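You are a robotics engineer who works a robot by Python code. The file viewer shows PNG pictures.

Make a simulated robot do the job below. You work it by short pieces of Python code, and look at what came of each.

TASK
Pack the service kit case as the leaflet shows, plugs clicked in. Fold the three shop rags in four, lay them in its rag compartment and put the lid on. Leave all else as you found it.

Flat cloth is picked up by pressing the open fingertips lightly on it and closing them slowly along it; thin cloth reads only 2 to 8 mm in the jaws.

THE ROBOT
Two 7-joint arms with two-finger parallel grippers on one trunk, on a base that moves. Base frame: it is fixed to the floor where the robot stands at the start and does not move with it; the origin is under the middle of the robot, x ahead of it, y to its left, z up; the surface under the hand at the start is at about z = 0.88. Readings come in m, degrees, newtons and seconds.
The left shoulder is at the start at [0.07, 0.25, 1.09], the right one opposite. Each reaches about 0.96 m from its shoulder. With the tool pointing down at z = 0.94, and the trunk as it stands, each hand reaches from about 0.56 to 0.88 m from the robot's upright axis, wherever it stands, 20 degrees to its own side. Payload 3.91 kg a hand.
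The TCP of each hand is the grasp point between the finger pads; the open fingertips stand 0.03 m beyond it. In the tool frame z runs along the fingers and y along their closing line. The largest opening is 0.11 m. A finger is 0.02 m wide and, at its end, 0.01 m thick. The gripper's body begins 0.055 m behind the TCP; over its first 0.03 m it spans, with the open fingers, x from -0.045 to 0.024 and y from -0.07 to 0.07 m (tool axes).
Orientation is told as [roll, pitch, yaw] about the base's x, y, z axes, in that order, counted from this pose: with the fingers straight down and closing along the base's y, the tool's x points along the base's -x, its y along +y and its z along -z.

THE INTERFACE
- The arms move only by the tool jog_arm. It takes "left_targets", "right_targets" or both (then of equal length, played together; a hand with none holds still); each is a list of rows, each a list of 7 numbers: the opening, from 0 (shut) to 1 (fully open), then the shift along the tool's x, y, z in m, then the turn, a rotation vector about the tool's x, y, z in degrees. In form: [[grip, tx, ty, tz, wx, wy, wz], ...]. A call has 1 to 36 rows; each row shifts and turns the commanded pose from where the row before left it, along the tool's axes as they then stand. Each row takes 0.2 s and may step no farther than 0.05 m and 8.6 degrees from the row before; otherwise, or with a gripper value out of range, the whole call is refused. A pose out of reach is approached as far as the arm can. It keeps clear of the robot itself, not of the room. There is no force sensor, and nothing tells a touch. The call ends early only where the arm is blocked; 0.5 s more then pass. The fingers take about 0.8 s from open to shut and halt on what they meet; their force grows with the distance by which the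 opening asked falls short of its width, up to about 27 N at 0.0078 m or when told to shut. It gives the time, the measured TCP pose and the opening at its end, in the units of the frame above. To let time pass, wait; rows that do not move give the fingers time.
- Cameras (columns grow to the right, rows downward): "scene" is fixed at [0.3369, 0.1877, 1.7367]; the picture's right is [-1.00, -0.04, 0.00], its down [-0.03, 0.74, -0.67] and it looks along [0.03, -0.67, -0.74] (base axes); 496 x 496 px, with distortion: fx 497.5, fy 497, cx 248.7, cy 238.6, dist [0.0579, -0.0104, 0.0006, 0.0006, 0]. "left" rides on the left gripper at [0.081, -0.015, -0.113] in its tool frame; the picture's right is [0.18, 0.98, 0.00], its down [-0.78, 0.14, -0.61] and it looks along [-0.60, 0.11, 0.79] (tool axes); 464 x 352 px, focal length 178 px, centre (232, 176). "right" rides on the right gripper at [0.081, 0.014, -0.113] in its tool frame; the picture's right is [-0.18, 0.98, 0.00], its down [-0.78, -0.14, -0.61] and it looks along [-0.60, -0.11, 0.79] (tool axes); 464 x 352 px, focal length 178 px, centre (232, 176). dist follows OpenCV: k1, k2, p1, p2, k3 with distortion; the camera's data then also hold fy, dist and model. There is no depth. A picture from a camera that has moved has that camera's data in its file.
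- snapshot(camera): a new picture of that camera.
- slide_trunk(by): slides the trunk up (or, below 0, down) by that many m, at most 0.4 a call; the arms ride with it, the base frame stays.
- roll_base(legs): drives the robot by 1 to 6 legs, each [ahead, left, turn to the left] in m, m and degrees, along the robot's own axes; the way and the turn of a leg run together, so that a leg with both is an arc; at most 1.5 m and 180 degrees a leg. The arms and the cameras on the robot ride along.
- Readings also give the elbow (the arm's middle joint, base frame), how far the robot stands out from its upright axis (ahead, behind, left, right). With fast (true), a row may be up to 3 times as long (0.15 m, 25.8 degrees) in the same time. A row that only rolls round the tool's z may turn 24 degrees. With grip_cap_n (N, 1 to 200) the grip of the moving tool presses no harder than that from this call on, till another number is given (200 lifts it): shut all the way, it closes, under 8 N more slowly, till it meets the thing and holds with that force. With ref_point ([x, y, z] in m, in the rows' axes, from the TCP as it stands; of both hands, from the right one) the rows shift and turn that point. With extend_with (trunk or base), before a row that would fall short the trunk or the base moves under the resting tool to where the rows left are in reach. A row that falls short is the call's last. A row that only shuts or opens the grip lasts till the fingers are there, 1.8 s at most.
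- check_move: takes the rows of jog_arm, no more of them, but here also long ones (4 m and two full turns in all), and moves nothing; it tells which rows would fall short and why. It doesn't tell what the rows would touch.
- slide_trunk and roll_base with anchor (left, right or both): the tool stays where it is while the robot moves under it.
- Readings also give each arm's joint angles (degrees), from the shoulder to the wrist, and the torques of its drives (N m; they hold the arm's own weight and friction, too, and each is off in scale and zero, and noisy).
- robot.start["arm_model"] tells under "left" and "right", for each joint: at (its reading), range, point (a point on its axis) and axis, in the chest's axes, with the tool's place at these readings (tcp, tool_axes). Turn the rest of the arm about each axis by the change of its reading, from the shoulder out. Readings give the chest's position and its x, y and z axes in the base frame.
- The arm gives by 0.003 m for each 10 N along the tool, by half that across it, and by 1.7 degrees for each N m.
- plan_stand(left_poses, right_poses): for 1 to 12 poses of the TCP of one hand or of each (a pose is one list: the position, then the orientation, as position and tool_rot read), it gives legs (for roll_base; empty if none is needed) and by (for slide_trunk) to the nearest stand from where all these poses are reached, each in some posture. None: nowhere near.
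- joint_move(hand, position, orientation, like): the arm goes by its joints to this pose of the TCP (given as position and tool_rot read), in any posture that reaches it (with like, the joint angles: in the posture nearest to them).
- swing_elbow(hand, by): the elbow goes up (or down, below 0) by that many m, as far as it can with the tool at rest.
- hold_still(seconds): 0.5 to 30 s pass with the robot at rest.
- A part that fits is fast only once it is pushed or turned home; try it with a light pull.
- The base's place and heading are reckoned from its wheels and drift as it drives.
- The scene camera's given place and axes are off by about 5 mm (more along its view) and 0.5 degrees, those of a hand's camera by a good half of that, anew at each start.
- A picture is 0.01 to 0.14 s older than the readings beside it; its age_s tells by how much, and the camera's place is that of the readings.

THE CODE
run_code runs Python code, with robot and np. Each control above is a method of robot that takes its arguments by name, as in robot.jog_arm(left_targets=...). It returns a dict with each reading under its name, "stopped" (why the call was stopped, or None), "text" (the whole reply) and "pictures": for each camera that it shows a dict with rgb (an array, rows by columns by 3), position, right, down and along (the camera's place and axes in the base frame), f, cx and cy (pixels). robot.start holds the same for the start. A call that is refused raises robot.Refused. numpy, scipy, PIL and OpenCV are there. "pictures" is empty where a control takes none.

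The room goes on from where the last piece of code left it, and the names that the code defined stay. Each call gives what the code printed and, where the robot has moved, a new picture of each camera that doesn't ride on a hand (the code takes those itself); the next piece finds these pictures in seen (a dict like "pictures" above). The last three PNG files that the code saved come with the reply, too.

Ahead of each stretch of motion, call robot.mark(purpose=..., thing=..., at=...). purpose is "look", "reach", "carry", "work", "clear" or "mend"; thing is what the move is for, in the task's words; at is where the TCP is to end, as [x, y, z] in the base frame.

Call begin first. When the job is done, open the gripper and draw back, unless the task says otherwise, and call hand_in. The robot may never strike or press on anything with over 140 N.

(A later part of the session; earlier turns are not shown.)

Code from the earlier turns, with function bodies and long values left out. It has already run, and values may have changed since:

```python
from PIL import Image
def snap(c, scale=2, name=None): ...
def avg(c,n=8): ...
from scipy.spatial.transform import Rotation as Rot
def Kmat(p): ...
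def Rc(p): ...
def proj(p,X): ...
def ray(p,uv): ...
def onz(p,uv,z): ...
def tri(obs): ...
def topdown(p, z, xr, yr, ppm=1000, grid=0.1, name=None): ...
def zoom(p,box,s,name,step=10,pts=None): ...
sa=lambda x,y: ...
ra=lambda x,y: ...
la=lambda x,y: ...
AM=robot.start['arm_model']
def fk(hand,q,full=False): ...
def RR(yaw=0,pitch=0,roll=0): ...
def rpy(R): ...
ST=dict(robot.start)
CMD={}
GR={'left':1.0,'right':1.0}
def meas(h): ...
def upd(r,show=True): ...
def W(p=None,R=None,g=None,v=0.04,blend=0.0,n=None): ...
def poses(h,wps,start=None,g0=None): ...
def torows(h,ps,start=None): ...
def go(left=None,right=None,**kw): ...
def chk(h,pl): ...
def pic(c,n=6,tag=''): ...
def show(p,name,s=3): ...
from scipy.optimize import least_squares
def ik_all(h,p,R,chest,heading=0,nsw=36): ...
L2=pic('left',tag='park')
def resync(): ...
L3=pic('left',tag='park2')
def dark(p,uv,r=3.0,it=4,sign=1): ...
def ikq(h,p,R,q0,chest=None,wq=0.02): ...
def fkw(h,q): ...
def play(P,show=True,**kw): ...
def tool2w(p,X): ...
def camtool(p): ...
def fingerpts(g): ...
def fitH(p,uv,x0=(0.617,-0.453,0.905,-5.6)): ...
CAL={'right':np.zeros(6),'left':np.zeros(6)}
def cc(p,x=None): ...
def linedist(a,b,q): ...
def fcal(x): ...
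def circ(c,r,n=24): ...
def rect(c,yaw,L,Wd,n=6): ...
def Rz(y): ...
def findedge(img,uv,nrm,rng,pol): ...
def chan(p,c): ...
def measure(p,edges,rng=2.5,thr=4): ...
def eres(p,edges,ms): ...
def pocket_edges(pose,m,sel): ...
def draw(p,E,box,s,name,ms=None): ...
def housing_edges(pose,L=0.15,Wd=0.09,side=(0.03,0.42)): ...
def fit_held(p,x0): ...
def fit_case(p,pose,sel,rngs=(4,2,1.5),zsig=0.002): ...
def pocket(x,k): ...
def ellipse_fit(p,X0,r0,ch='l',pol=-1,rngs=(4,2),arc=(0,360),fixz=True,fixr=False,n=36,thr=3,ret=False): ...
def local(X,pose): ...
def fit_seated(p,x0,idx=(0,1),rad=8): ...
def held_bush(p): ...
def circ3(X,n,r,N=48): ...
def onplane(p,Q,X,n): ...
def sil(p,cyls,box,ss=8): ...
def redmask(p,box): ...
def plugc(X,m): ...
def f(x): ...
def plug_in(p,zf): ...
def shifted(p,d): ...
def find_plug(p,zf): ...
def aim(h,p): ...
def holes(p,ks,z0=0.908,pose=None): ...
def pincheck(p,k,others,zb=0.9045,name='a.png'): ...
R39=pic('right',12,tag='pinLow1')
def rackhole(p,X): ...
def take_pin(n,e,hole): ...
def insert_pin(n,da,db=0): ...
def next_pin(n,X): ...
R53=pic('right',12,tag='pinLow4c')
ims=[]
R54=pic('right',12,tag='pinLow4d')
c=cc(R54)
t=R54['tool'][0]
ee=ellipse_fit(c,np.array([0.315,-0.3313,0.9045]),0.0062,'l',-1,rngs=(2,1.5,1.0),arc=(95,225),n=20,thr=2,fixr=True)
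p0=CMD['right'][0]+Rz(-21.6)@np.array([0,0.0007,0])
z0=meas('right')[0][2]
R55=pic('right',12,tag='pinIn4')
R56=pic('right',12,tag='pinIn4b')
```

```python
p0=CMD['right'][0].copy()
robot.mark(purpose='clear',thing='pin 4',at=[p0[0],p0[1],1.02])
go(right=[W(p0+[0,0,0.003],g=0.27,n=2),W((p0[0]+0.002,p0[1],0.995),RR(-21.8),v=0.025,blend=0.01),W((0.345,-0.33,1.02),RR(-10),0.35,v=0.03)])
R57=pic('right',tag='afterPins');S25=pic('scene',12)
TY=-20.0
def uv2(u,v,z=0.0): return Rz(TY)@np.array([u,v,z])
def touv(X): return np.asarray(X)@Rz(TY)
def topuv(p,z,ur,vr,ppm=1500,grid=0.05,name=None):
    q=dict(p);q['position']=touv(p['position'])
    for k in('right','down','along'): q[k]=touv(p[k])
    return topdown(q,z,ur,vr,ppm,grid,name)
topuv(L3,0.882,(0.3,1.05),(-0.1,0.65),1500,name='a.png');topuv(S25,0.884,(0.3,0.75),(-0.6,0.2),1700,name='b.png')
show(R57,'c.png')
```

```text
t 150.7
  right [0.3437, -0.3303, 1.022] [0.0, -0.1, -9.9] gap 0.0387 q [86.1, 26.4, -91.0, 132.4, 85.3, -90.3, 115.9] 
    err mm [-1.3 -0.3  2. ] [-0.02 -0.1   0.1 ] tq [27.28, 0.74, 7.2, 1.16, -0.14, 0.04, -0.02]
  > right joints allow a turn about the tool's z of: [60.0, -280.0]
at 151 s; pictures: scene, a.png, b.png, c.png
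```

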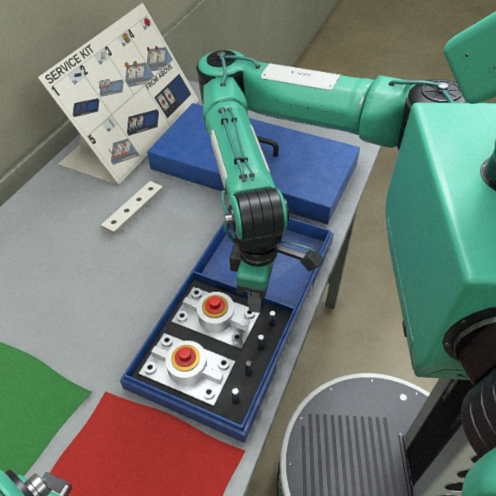

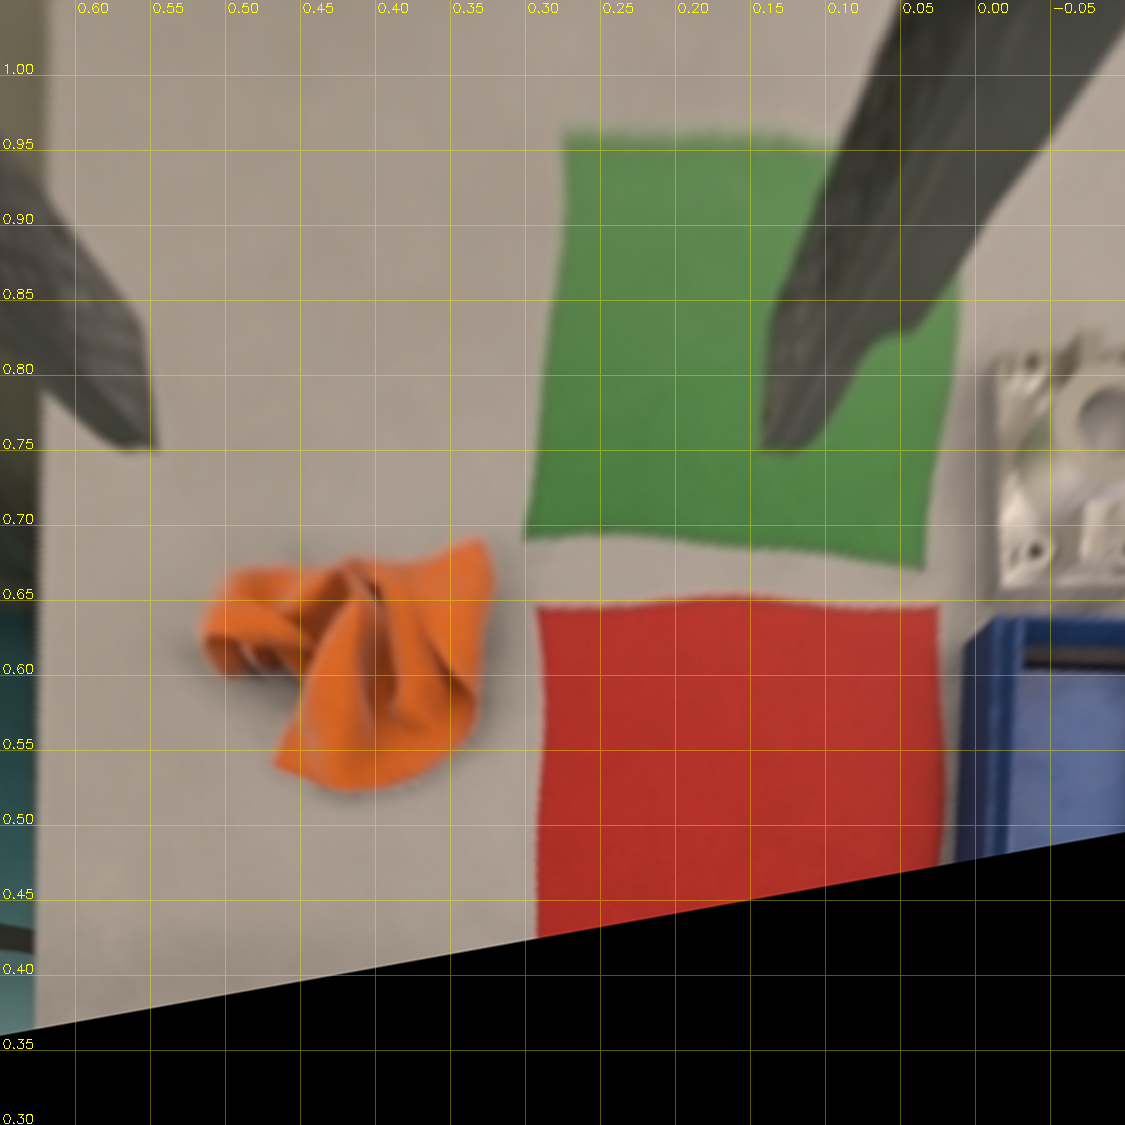

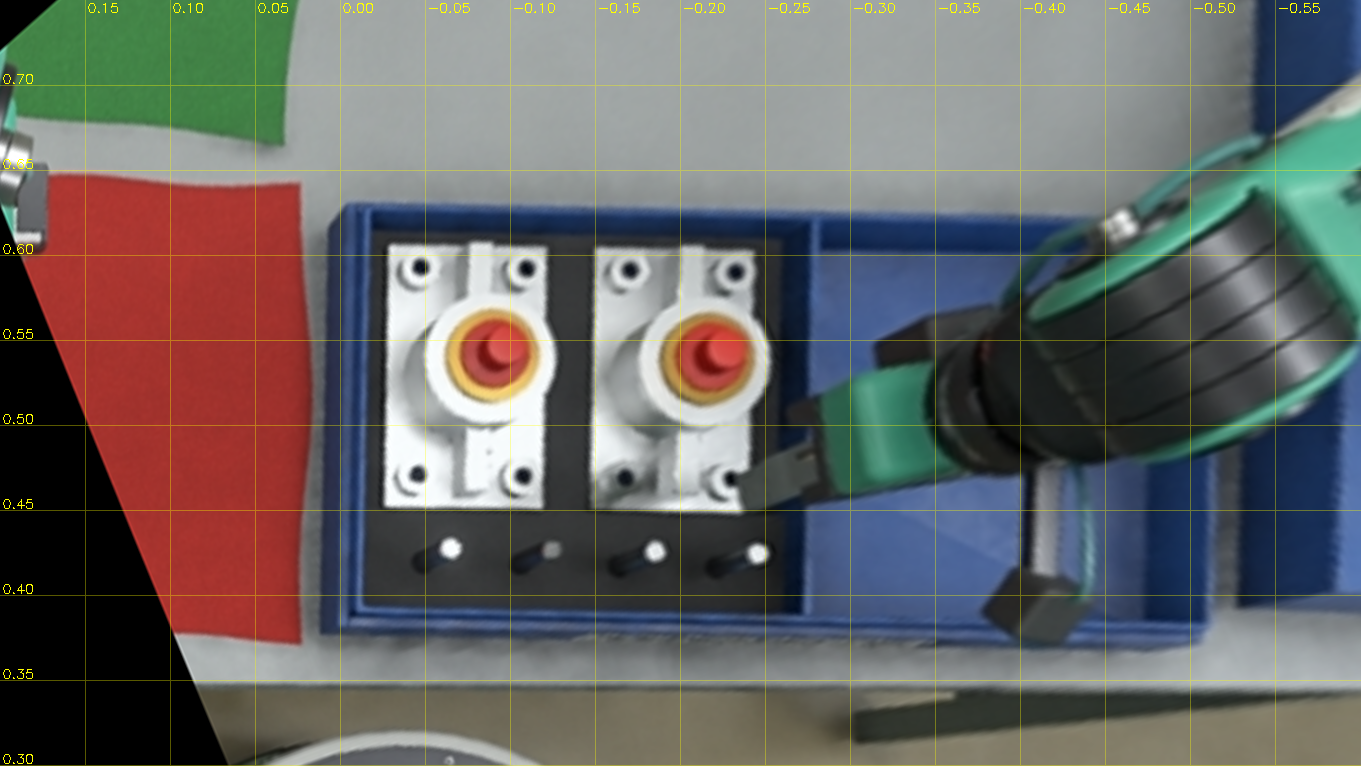

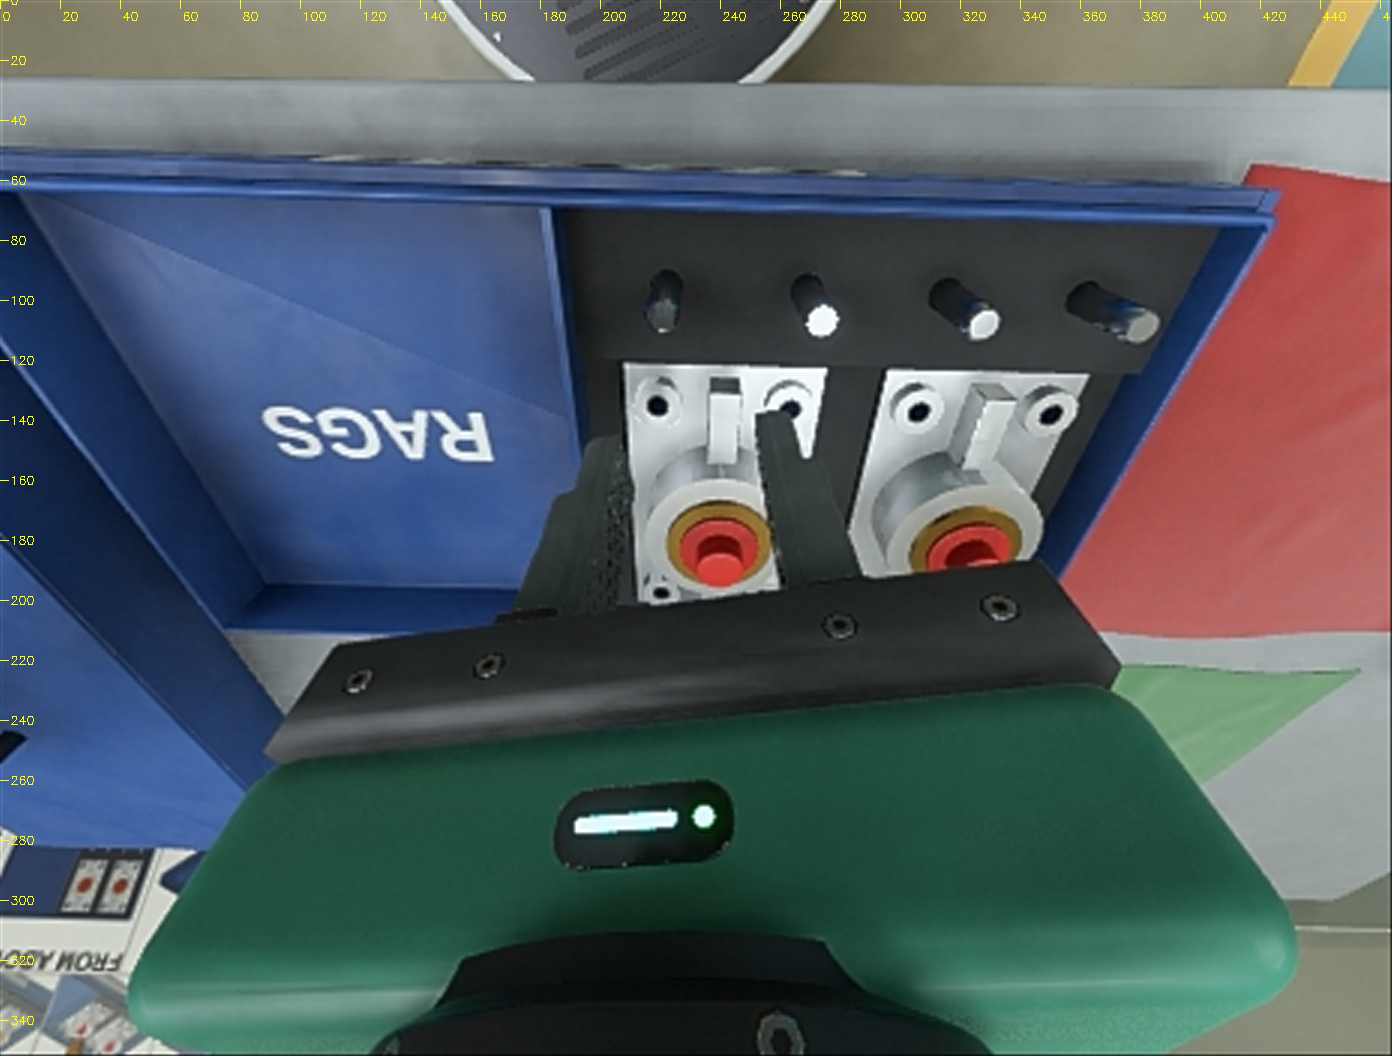

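```python
def ik_near(h,p,R,chest,heading,q0):
    Z=Rz(heading);pc=Z.T@(np.array(p)-chest);Rq=Z.T@R;rg=np.array(AM[h]['range']);q0=np.array(q0,float)
    def f(q):
        P,T,pts,_=fk(h,q,True);return np.r_[(P-pc)*1000,Rot.from_matrix(T@Rq.T).as_rotvec()*300,(pts[3][2]-min(-0.03,(pts[5][2])*0.6))*30,0.002*(q-q0)]
    s=least_squares(f,q0,bounds=(rg[:,0],rg[:,1]));return s.x.round(0),round(float(np.linalg.norm(s.fun[:3])),1)
for (u0,v0,cz) in((0.09,0.02,1.27),):
    ch=uv2(u0,v0,cz)
    for h,L,q0 in(('right',[(0.507,0.04,0.912,70),(0.46,0.04,1.07,70),(0.815,0.035,0.912,70),(0.8,0.035,1.07,70),(0.57,0.16,0.912,-20),(0.497,-0.29,1.09,-20),(0.497,-0.43,0.93,-20),(0.55,0.3,0.912,-20)],[75,40,-80,100,78,-95,30]),
                  ('left',[(0.507,0.275,0.912,70),(0.46,0.275,1.07,70),(0.815,0.27,0.912,70),(0.8,0.27,1.07,70),(0.55,0.46,0.912,70),(0.55,0.46,1.3,70)],[80,50,-80,100,-80,95,-60])):
        for u,v,z,y in L: print(h,(u,v,z,y),*ik_near(h,uv2(u,v,z),RR(y),ch,TY,q0))
uv=proj(L2,tool2w(L2,fingerpts(0.11)))
a=zoom(L3,(125,120,185,195),11,None,pts=uv);b=zoom(L3,(275,140,335,215),11,None,pts=uv);Image.fromarray(np.hstack([a,b])).save('a.png')
```

```text
right (0.507, 0.04, 0.912, 70) [  75.   17. -102.  111.   71.  -81.    7.] 0.0
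right (0.46, 0.04, 1.07, 70) [ 85.  16. -88. 123.  87. -93.  16.] 0.0
right (0.815, 0.035, 0.912, 70) [ 75.  -0. -89.  44.  79. -80. -45.] 0.0
right (0.8, 0.035, 1.07, 70) [ 85.   5. -82.  57.  82. -94. -38.] 0.0
right (0.57, 0.16, 0.912, -20) [ 76.  -1. -99.  86.  76. -80.  89.] 0.0
right (0.497, -0.29, 1.09, -20) [ 75.  71. -71. 133.  89. -96.  61.] 0.0
right (0.497, -0.43, 0.93, -20) [  5.  78. -22. 119.  71. -82.  34.] 0.0
right (0.55, 0.3, 0.912, -20) [ 74. -22. -99.  62.  79. -80.  86.] 0.0
left (0.507, 0.275, 0.912, 70) [  63.   59.  -88.  126. -114.   81.  -22.] 0.0
left (0.46, 0.275, 1.07, 70) [ 80.  65. -81. 140. -93.  93. -15.] 0.0
left (0.815, 0.27, 0.912, 70) [  73.   30.  -85.   62. -101.   80.  -57.] 0.0
left (0.8, 0.27, 1.07, 70) [ 84.  34. -82.  73. -96.  93. -52.] 0.0
left (0.55, 0.46, 0.912, 70) [  34.   73.  -52.  111. -109.   81.  -55.] 0.0
left (0.55, 0.46, 1.3, 70) [115.  73. -86. 107. -73. 115. -52.] 0.1
at 151 s; pictures: a.png
```

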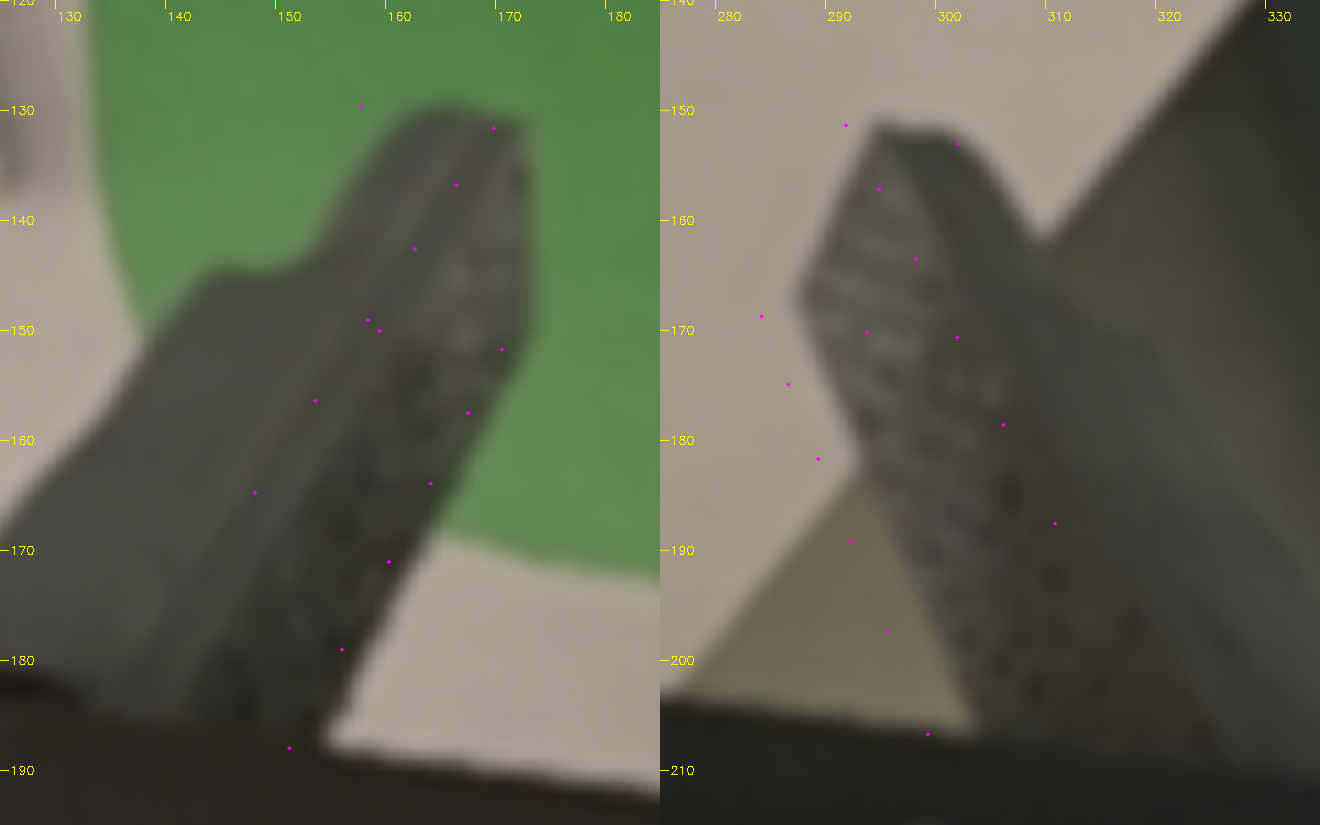

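```python
def fcalL(x):
    c=cc(L2,x[:6]);g=0.11/2+x[6];P=lambda X:proj(c,tool2w(L2,np.array(X)))
    r=[(P([.01,-g,.03])-(172.8,130.6)),(P([-.01,-g,.03])-(173.6,150.6)),(P([.01,g,.03])-(294.5,151.0)),(P([-.01,g,.03])-(287.2,167.0)),
       [linedist(P([-.01,-g,.03]),P([-.01,-g,-.02]),(154.7,187.3))],[linedist(P([-.01,g,.03]),P([-.01,g,-.02]),(303.7,207))]]
    return np.r_[np.concatenate(r)/0.3,x[:3]/0.002,x[3:6]/0.25,x[6]/0.0003]
s=least_squares(fcalL,np.zeros(7),x_scale=[.001]*3+[.1]*3+[.001]);print(s.x,s.fun);CAL['left']=s.x[:6]
def leg_to(x,y,hd):
    bx,by,bh=ST['robot x, y, heading'];th=np.radians(hd-bh);d=(np.array([x-bx,y-by,0])@Rz(bh))[:2]
    A=np.eye(2) if abs(th)<1e-4 else np.array([[np.sin(th),-(1-np.cos(th))],[1-np.cos(th),np.sin(th)]])/th
    return [float(a) for a in np.linalg.solve(A,d)]+[float(hd-bh)]
b=uv2(0.07,0.03);lg=leg_to(b[0],b[1],TY);print(b,lg)
robot.mark(purpose='reach',thing='red shop rag',at=[float(a) for a in uv2(0.507,0.04,0.912)])
r=upd(robot.roll_base(legs=[lg]));resync();print(ST['robot x, y, heading'],touv(meas('left')[0]),touv(meas('right')[0]))
chk('right',[(uv2(*a[:3]),RR(a[3])) for a in[(0.507,0.04,1.0,70),(0.507,0.04,0.912,70),(0.49,0.04,1.07,70),(0.63,0.04,0.92,70),(0.57,0.16,1.0,-20),(0.57,0.16,0.912,-20),(0.57,0.16,1.12,-20),(0.497,-0.29,1.09,-20),(0.497,-0.43,0.93,-20),(0.497,-0.4,1.03,-20),(0.815,0.035,1.0,70),(0.815,0.035,0.912,70),(0.8,0.035,1.07,70)]])
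chk('left',[(uv2(*a[:3]),RR(a[3])) for a in[(0.507,0.275,1.0,70),(0.507,0.275,0.912,70),(0.49,0.275,1.07,70),(0.63,0.275,0.92,70),(0.7,0.42,1.05,70),(0.815,0.27,0.912,70),(0.8,0.27,1.07,70)]])
L4=pic('left',tag='ragstand');R58=pic('right',tag='ragstand');show(L4,'a.png');show(R58,'b.png')
```

```text
[-0.0008 -0.0024 -0.0011  0.0099 -0.047   0.0713  0.0002] [ 0.4206 -0.0671 -0.3188  0.2284  0.9507 -2.4193 -0.8268  2.1641  0.0979 -0.543  -0.3835 -1.2164 -0.5627  0.0394 -0.1882  0.2853  0.8036]
[0.076  0.0042 0.    ] [0.041452709780313804, 0.30177021099919427, -20.2]
t 153.4 stopped None
  left [0.7425, 0.1987, 1.2305] [0.0, -15.2, -39.7] gap 0.11 q [99.9, 68.9, -74.8, 105.0, -84.6, 98.0, -162.5]
  right [0.3999, -0.1572, 1.0216] [0.0, -0.1, -29.9] gap 0.0387 q [86.1, 26.5, -91.1, 132.4, 85.2, -90.3, 115.9]
[0.0813, 0.0096, -19.7] [0.6298 0.4407 1.2305] [ 0.4295 -0.0109  1.0216]
every row is in reach
every row is in reach
at 153 s; pictures: scene, a.png, b.png
```

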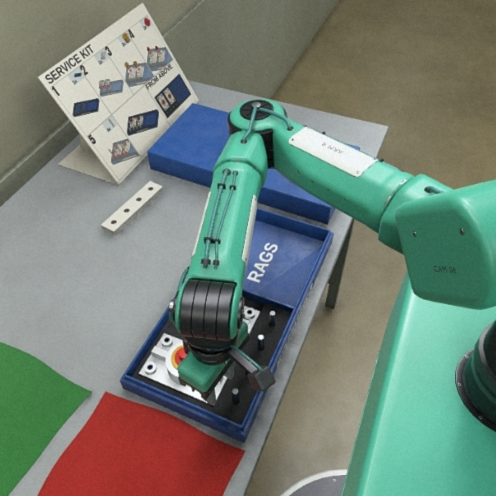

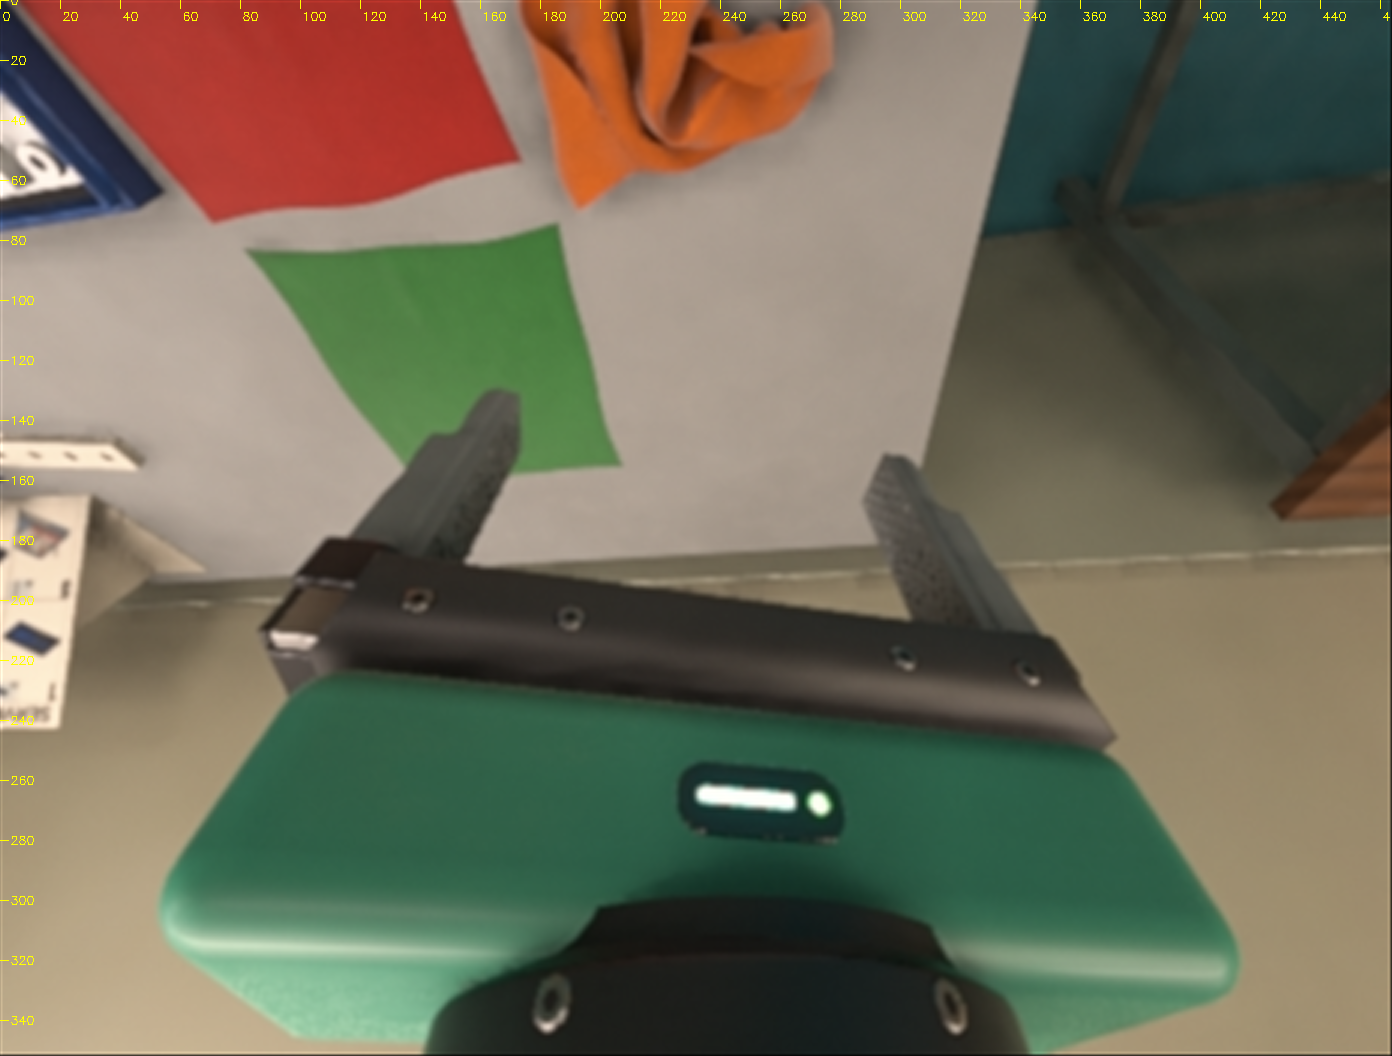

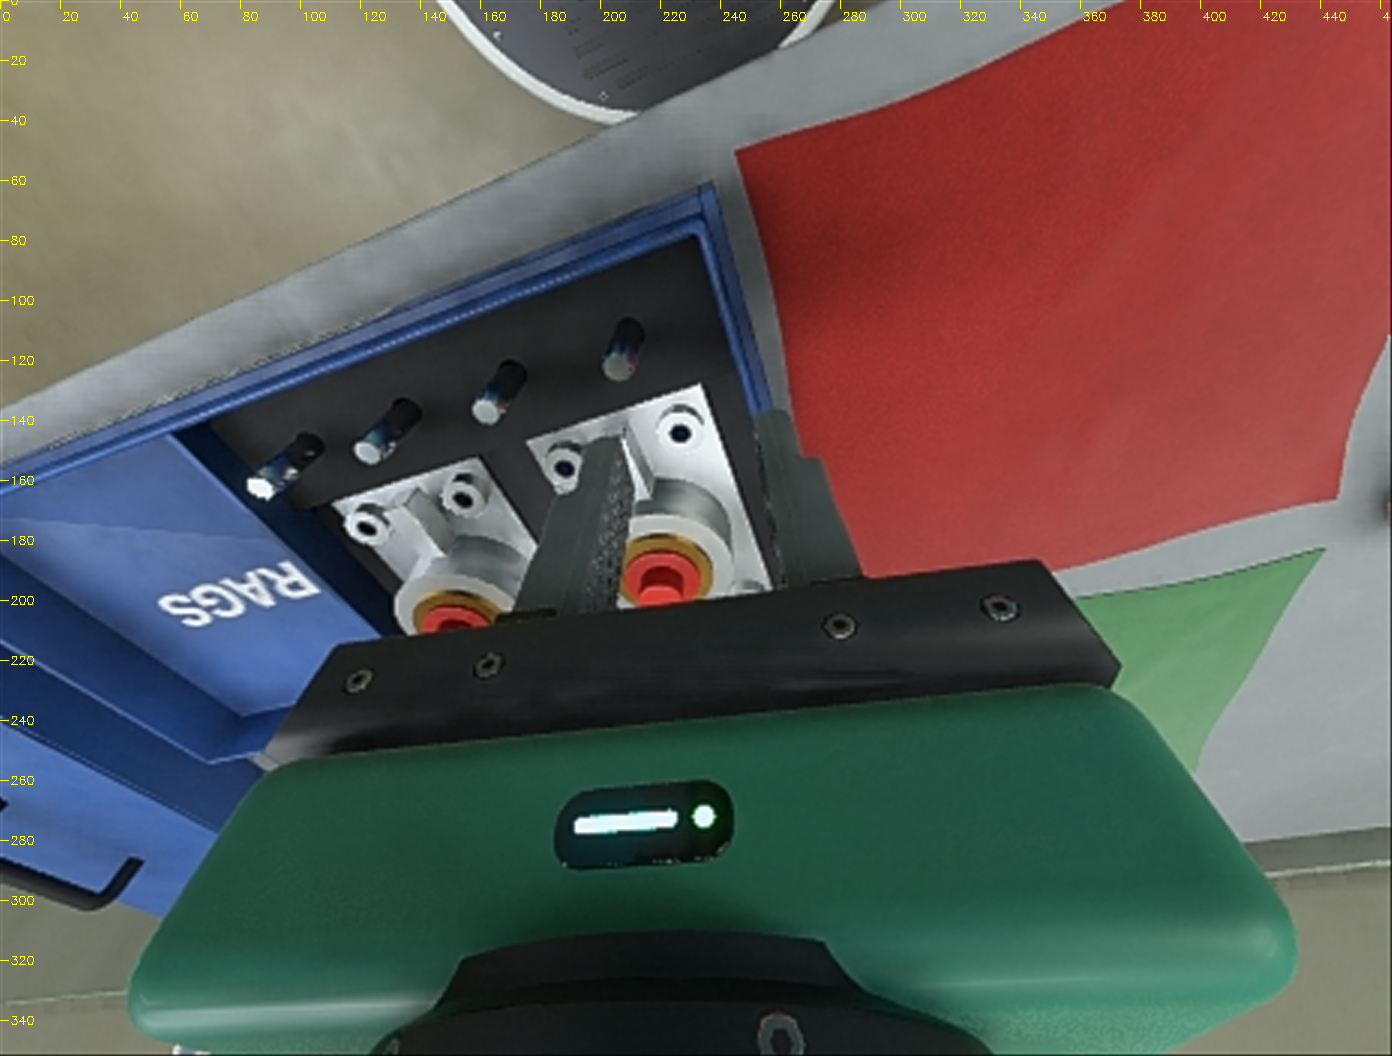

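```python
def UV(u,v,z,yaw=None,g=None,vv=0.04,blend=0.0,n=None,pitch=0,roll=0): return W(uv2(u,v,z),None if yaw is None else RR(yaw,pitch,roll),g,vv,blend,n)
GR['right']=0.35
def stretch(ps,n):
    return ps
PLf=poses('left',[UV(0.507,0.275,1.01,70,0.46,n=16)]);PRt=poses('right',[UV(0.507,0.045,1.01,70,0.46,n=16)])
play({'left':PLf,'right':PRt})
L5=pic('left',tag='preRed');R59=pic('right',tag='preRed')
a=topuv(cc(L5),0.883,(0.33,0.72),(-0.03,0.36),1700,0.02);b=topuv(cc(R59),0.883,(0.33,0.72),(-0.03,0.36),1700,0.02);Image.fromarray(np.hstack([a,b])).save('a.png')
show(L5,'b.png',2);show(R59,'c.png',2)
```

```text
t 157.9
  left [0.5695, 0.0845, 1.0107] [-0.1, -0.1, 70.0] gap 0.0512 q [83.6, 58.5, -88.7, 130.1, -95.7, 89.0, -18.5] 
    err mm [-1.  -0.5  0.7] [ 0.06 -0.13 -0.  ] tq [18.61, 0.45, 14.38, 1.59, 0.1, 0.65, -0.29]
  right [0.4925, -0.1312, 1.0108] [-0.3, 0.0, 70.0] gap 0.0508 q [88.5, 19.1, -93.8, 115.7, 86.4, -86.7, 6.9] 
    err mm [ 0.7 -0.1  0.8] [-0.1  -0.28  0.  ] tq [31.38, 0.45, 8.62, 2.07, -0.09, -0.09, 0.02]
  > left joints allow a turn about the tool's z of: [150.0, -190.0]
  > right joints allow a turn about the tool's z of: [170.0, -170.0]
at 158 s; pictures: scene, a.png, b.png, c.png
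```

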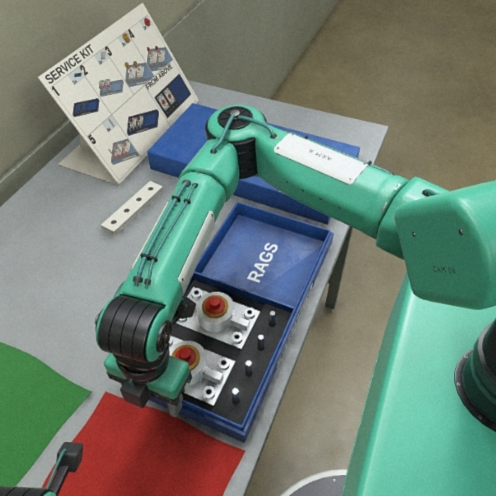

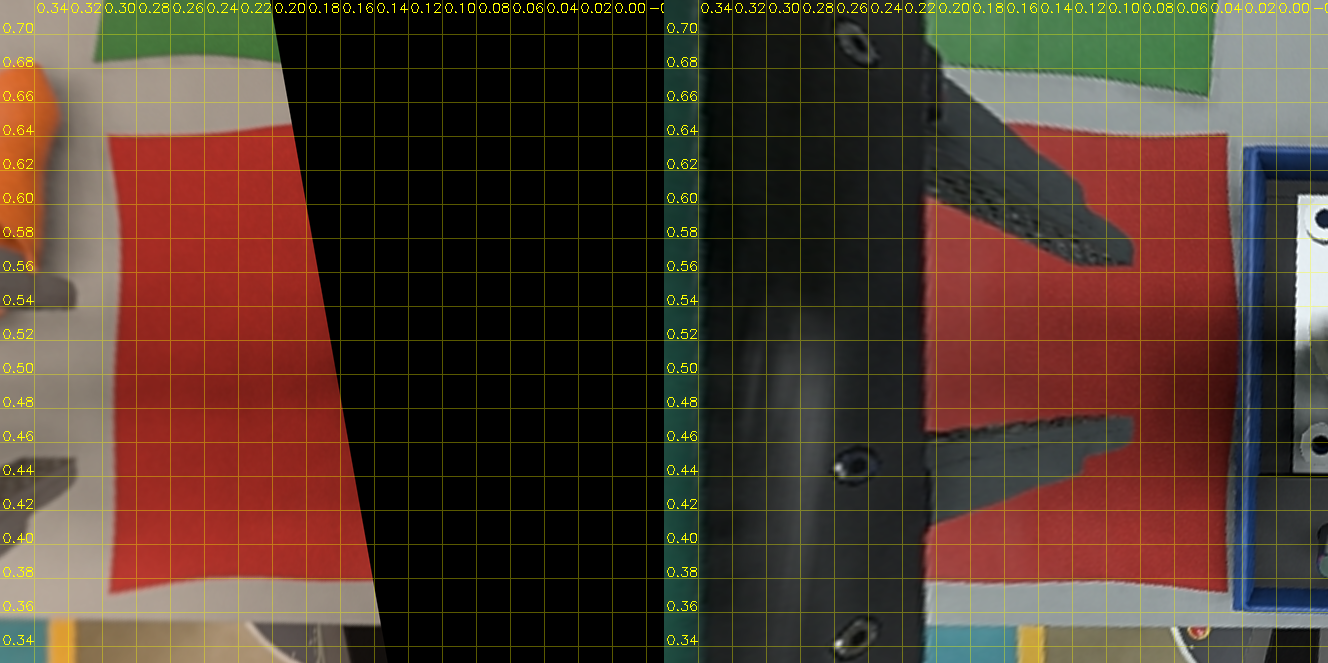

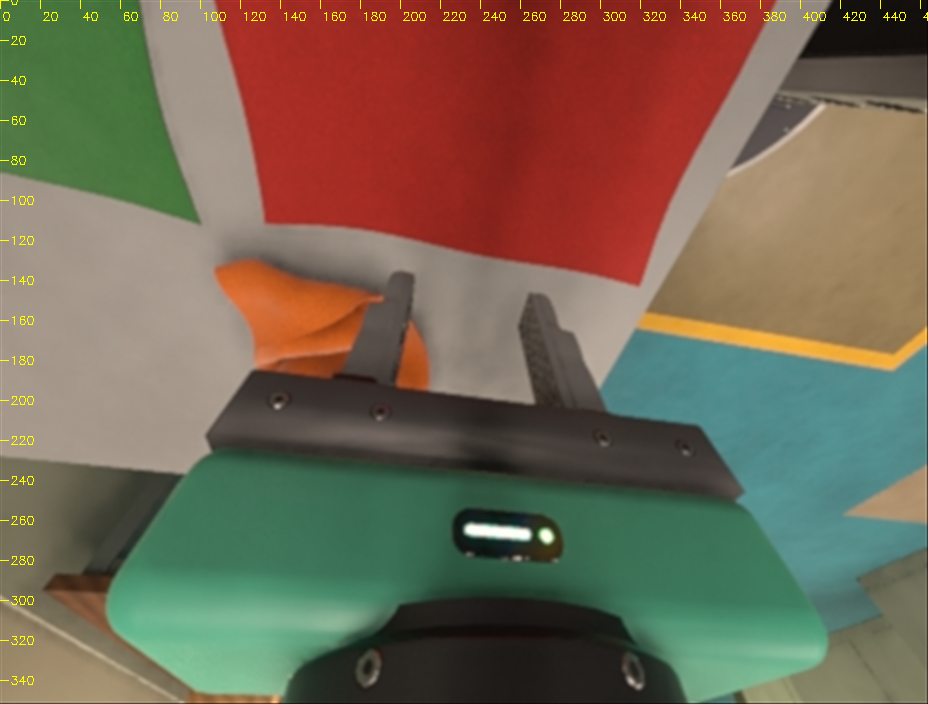

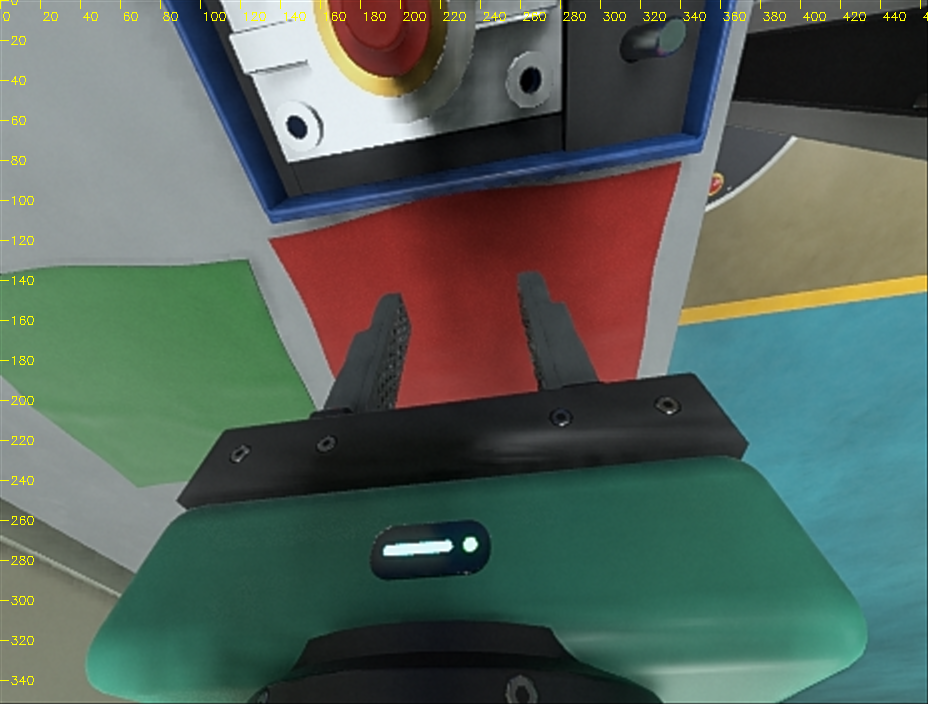

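```python
def zerr(): return {h:round(float((meas(h)[0]-CMD[h][0])[2]*1000),1) for h in('left','right')}
go(left=[UV(0.508,0.268,0.93,vv=0.025,blend=0.004),UV(0.508,0.268,0.914,vv=0.006)],right=[UV(0.5065,0.047,0.93,vv=0.025,blend=0.004),UV(0.5065,0.047,0.914,vv=0.006)])
L6=pic('left',tag='touchRed');R60=pic('right',tag='touchRed');print(zerr())
a=zoom(L6,(150,80,320,210),4,None);b=zoom(R60,(150,80,320,210),4,None);Image.fromarray(np.hstack([a,b])).save('a.png')
```

```text
t 159.6
  left [0.568, 0.0781, 0.9142] [-0.1, -0.1, 70.0] gap 0.0512 q [73.5, 56.0, -93.9, 126.2, -108.3, 81.6, -18.1] 
    err mm [-1.   0.   0.2] [ 0.06 -0.13 -0.  ] tq [19.41, 2.6, 12.92, 5.28, 0.25, 0.64, -0.4]
  right [0.4927, -0.129, 0.9147] [-0.2, -0.1, 70.0] gap 0.0508 q [80.2, 18.2, -100.3, 112.3, 75.7, -81.2, 6.2] 
    err mm [0.7 0.1 0.7] [ 0.03 -0.22 -0.  ] tq [30.26, -1.34, 7.59, 2.75, -0.04, -0.05, 0.06]
  > left joints allow a turn about the tool's z of: [150.0, -190.0]
  > right joints allow a turn about the tool's z of: [180.0, -180.0]
{'left': 0.2, 'right': 0.7}
at 160 s; pictures: scene, a.png
```

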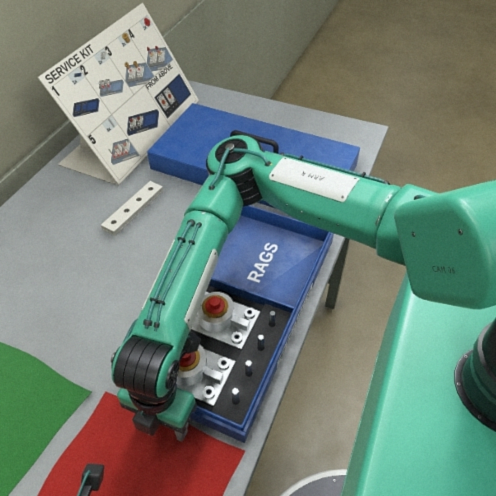

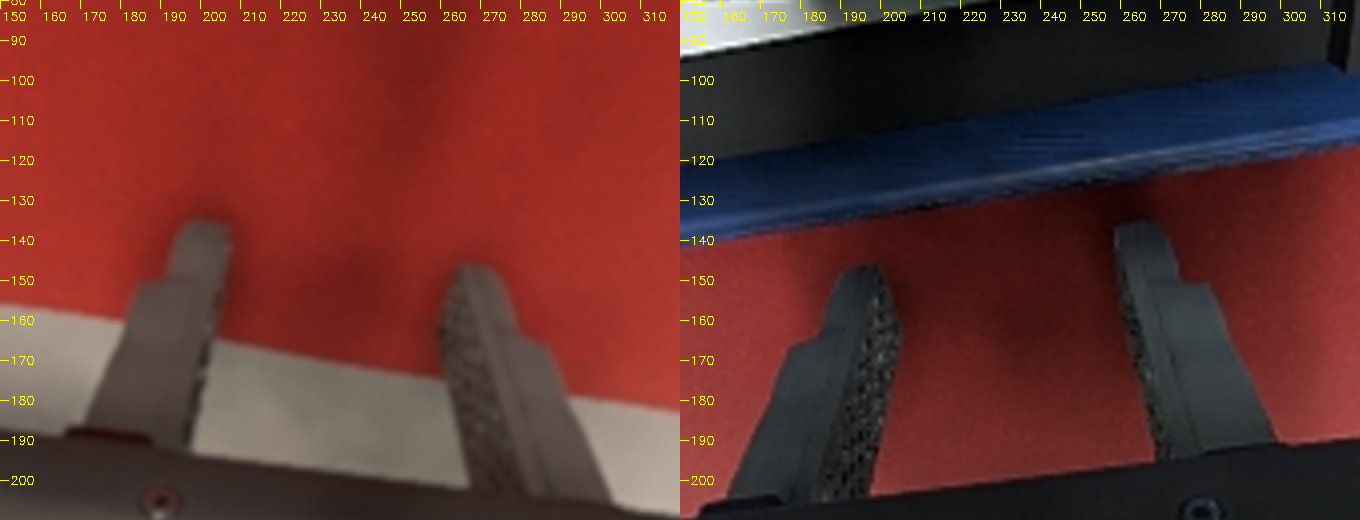

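```python
go(left=[W(CMD['left'][0]-[0,0,0.003],n=1)],right=[W(CMD['right'][0]-[0,0,0.003],n=1)]);print(zerr())
```

```text
t 159.9
  left [0.5682, 0.0773, 0.9131] [-0.2, -0.1, 70.0] gap 0.0508 q [73.4, 55.9, -93.9, 126.1, -108.5, 81.5, -18.0] 
    err mm [-0.8 -0.8  2.1] [ 0.03 -0.22 -0.  ] tq [16.4, 1.16, 11.41, 4.27, 0.05, 0.34, -0.25]
  right [0.492, -0.1285, 0.9126] [-0.3, -0.2, 70.0] gap 0.0508 q [80.0, 18.1, -100.5, 112.3, 75.4, -81.1, 6.3] 
    err mm [-0.   0.6  1.6] [ 0.09 -0.35 -0.  ] tq [28.52, -0.39, 7.52, 2.8, 0.04, 0.01, -0.05]
  > left joints allow a turn about the tool's z of: [150.0, -190.0]
  > right joints allow a turn about the tool's z of: [180.0, -180.0]
{'left': 2.1, 'right': 1.6}
at 160 s; pictures: scene
```

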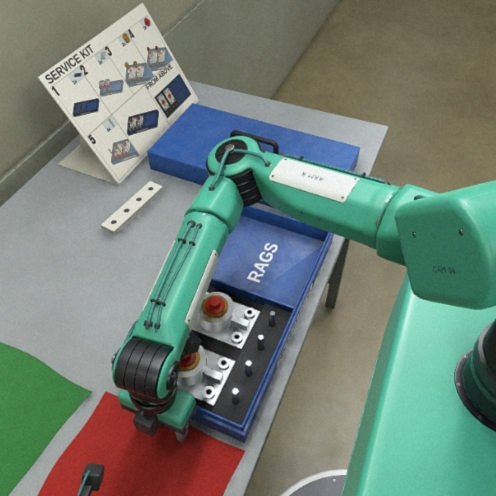

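```python
go(left=[W(g=0.0,n=9),W(n=1)],right=[W(g=0.0,n=9),W(n=1)])
L7=pic('left',tag='pinchRed');R61=pic('right',tag='pinchRed')
show(L7,'a.png',2.5);show(R61,'b.png',2.5)
```

```text
t 163.9
  left [0.5683, 0.0765, 0.9133] [0.2, 0.0, 69.8] gap 0.0022 q [73.4, 55.7, -93.7, 125.8, -108.0, 81.6, -18.5] 
    err mm [-0.7 -1.6  2.3] [ 0.07  0.19 -0.2 ] tq [17.43, 2.23, 11.31, 3.87, 0.03, 0.67, -0.27]
  right [0.4926, -0.1288, 0.9126] [0.2, -0.1, 70.0] gap 0.0025 q [79.9, 18.2, -100.3, 111.9, 75.9, -81.1, 5.7] 
    err mm [0.6 0.3 1.6] [0.16 0.15 0.  ] tq [29.31, 1.14, 7.74, 2.59, -0.05, -0.47, -0.04]
  > left joints allow a turn about the tool's z of: [150.0, -190.0]
  > right joints allow a turn about the tool's z of: [180.0, -180.0]
at 164 s; pictures: scene, a.png, b.png
```

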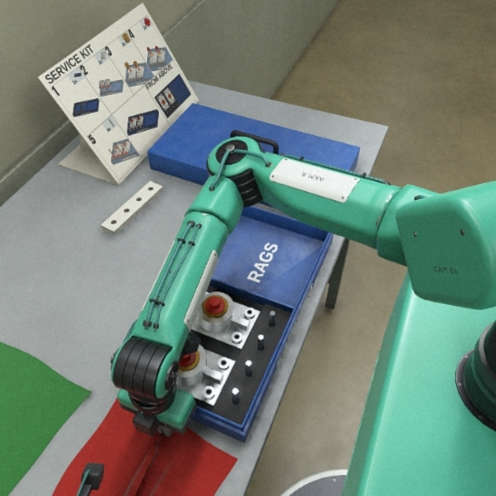

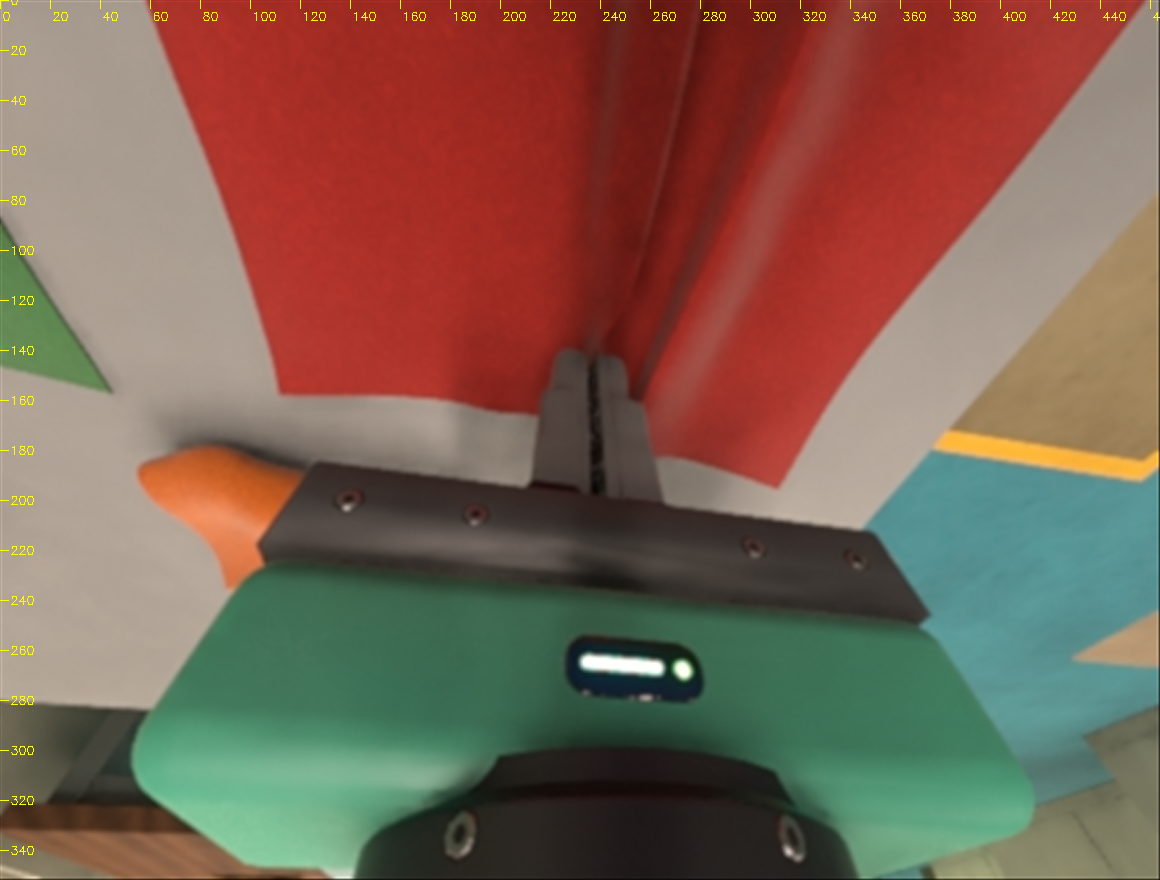

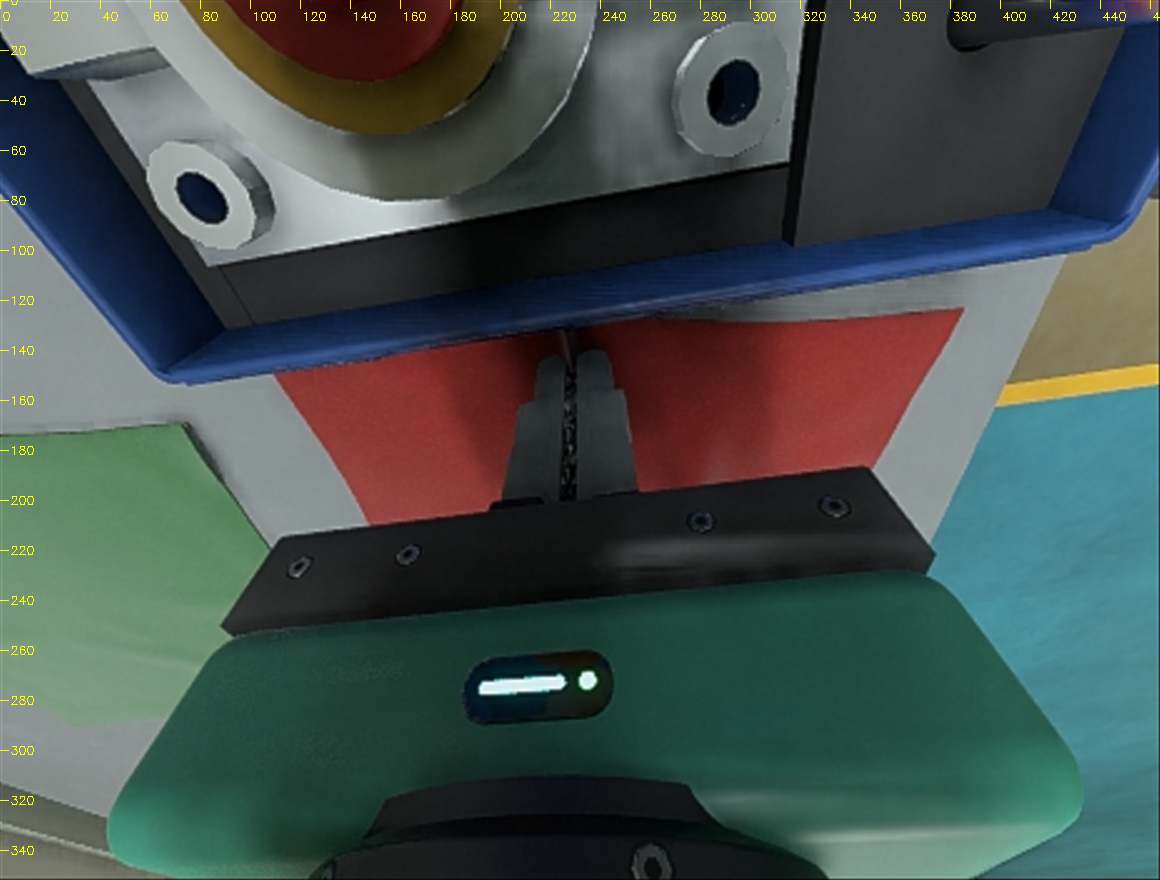

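```python
robot.mark(purpose='work',thing='red shop rag (first fold)',at=[float(a) for a in uv2(0.63,0.06,0.92)])
go(left=[UV(0.505,0.272,0.95,vv=0.012,blend=0.01),UV(0.495,0.283,1.065,vv=0.02)],right=[UV(0.505,0.051,0.95,vv=0.012,blend=0.01),UV(0.495,0.062,1.065,vv=0.02)])
L8=pic('left',tag='hangRed');R62=pic('right',tag='hangRed');S26=pic('scene',8)
show(L8,'a.png',2.5);show(R62,'b.png',2.5);zoom(S26,(0,330,260,496),5,'c.png')
```

```text
t 166.4
  left [0.5615, 0.0957, 1.0659] [0.2, -0.1, 69.8] gap 0.0022 q [88.6, 60.3, -84.4, 132.0, -87.5, 93.9, -18.6] 
    err mm [-0.4 -0.9  0.9] [ 0.16  0.15 -0.2 ] tq [17.9, -0.5, 13.32, 0.51, 0.1, 0.54, -0.22]
  right [0.486, -0.1105, 1.0661] [0.1, 0.1, 69.9] gap 0.0025 q [92.1, 16.4, -88.6, 115.7, 92.6, -90.9, 9.5] 
    err mm [-0.4  0.5  1.1] [-0.06  0.13 -0.1 ] tq [31.18, -0.37, 8.33, 0.74, 0.04, -0.28, 0.02]
  > left joints allow a turn about the tool's z of: [150.0, -190.0]
  > right joints allow a turn about the tool's z of: [160.0, -180.0]
at 168 s; pictures: scene, a.png, b.png, c.png
```

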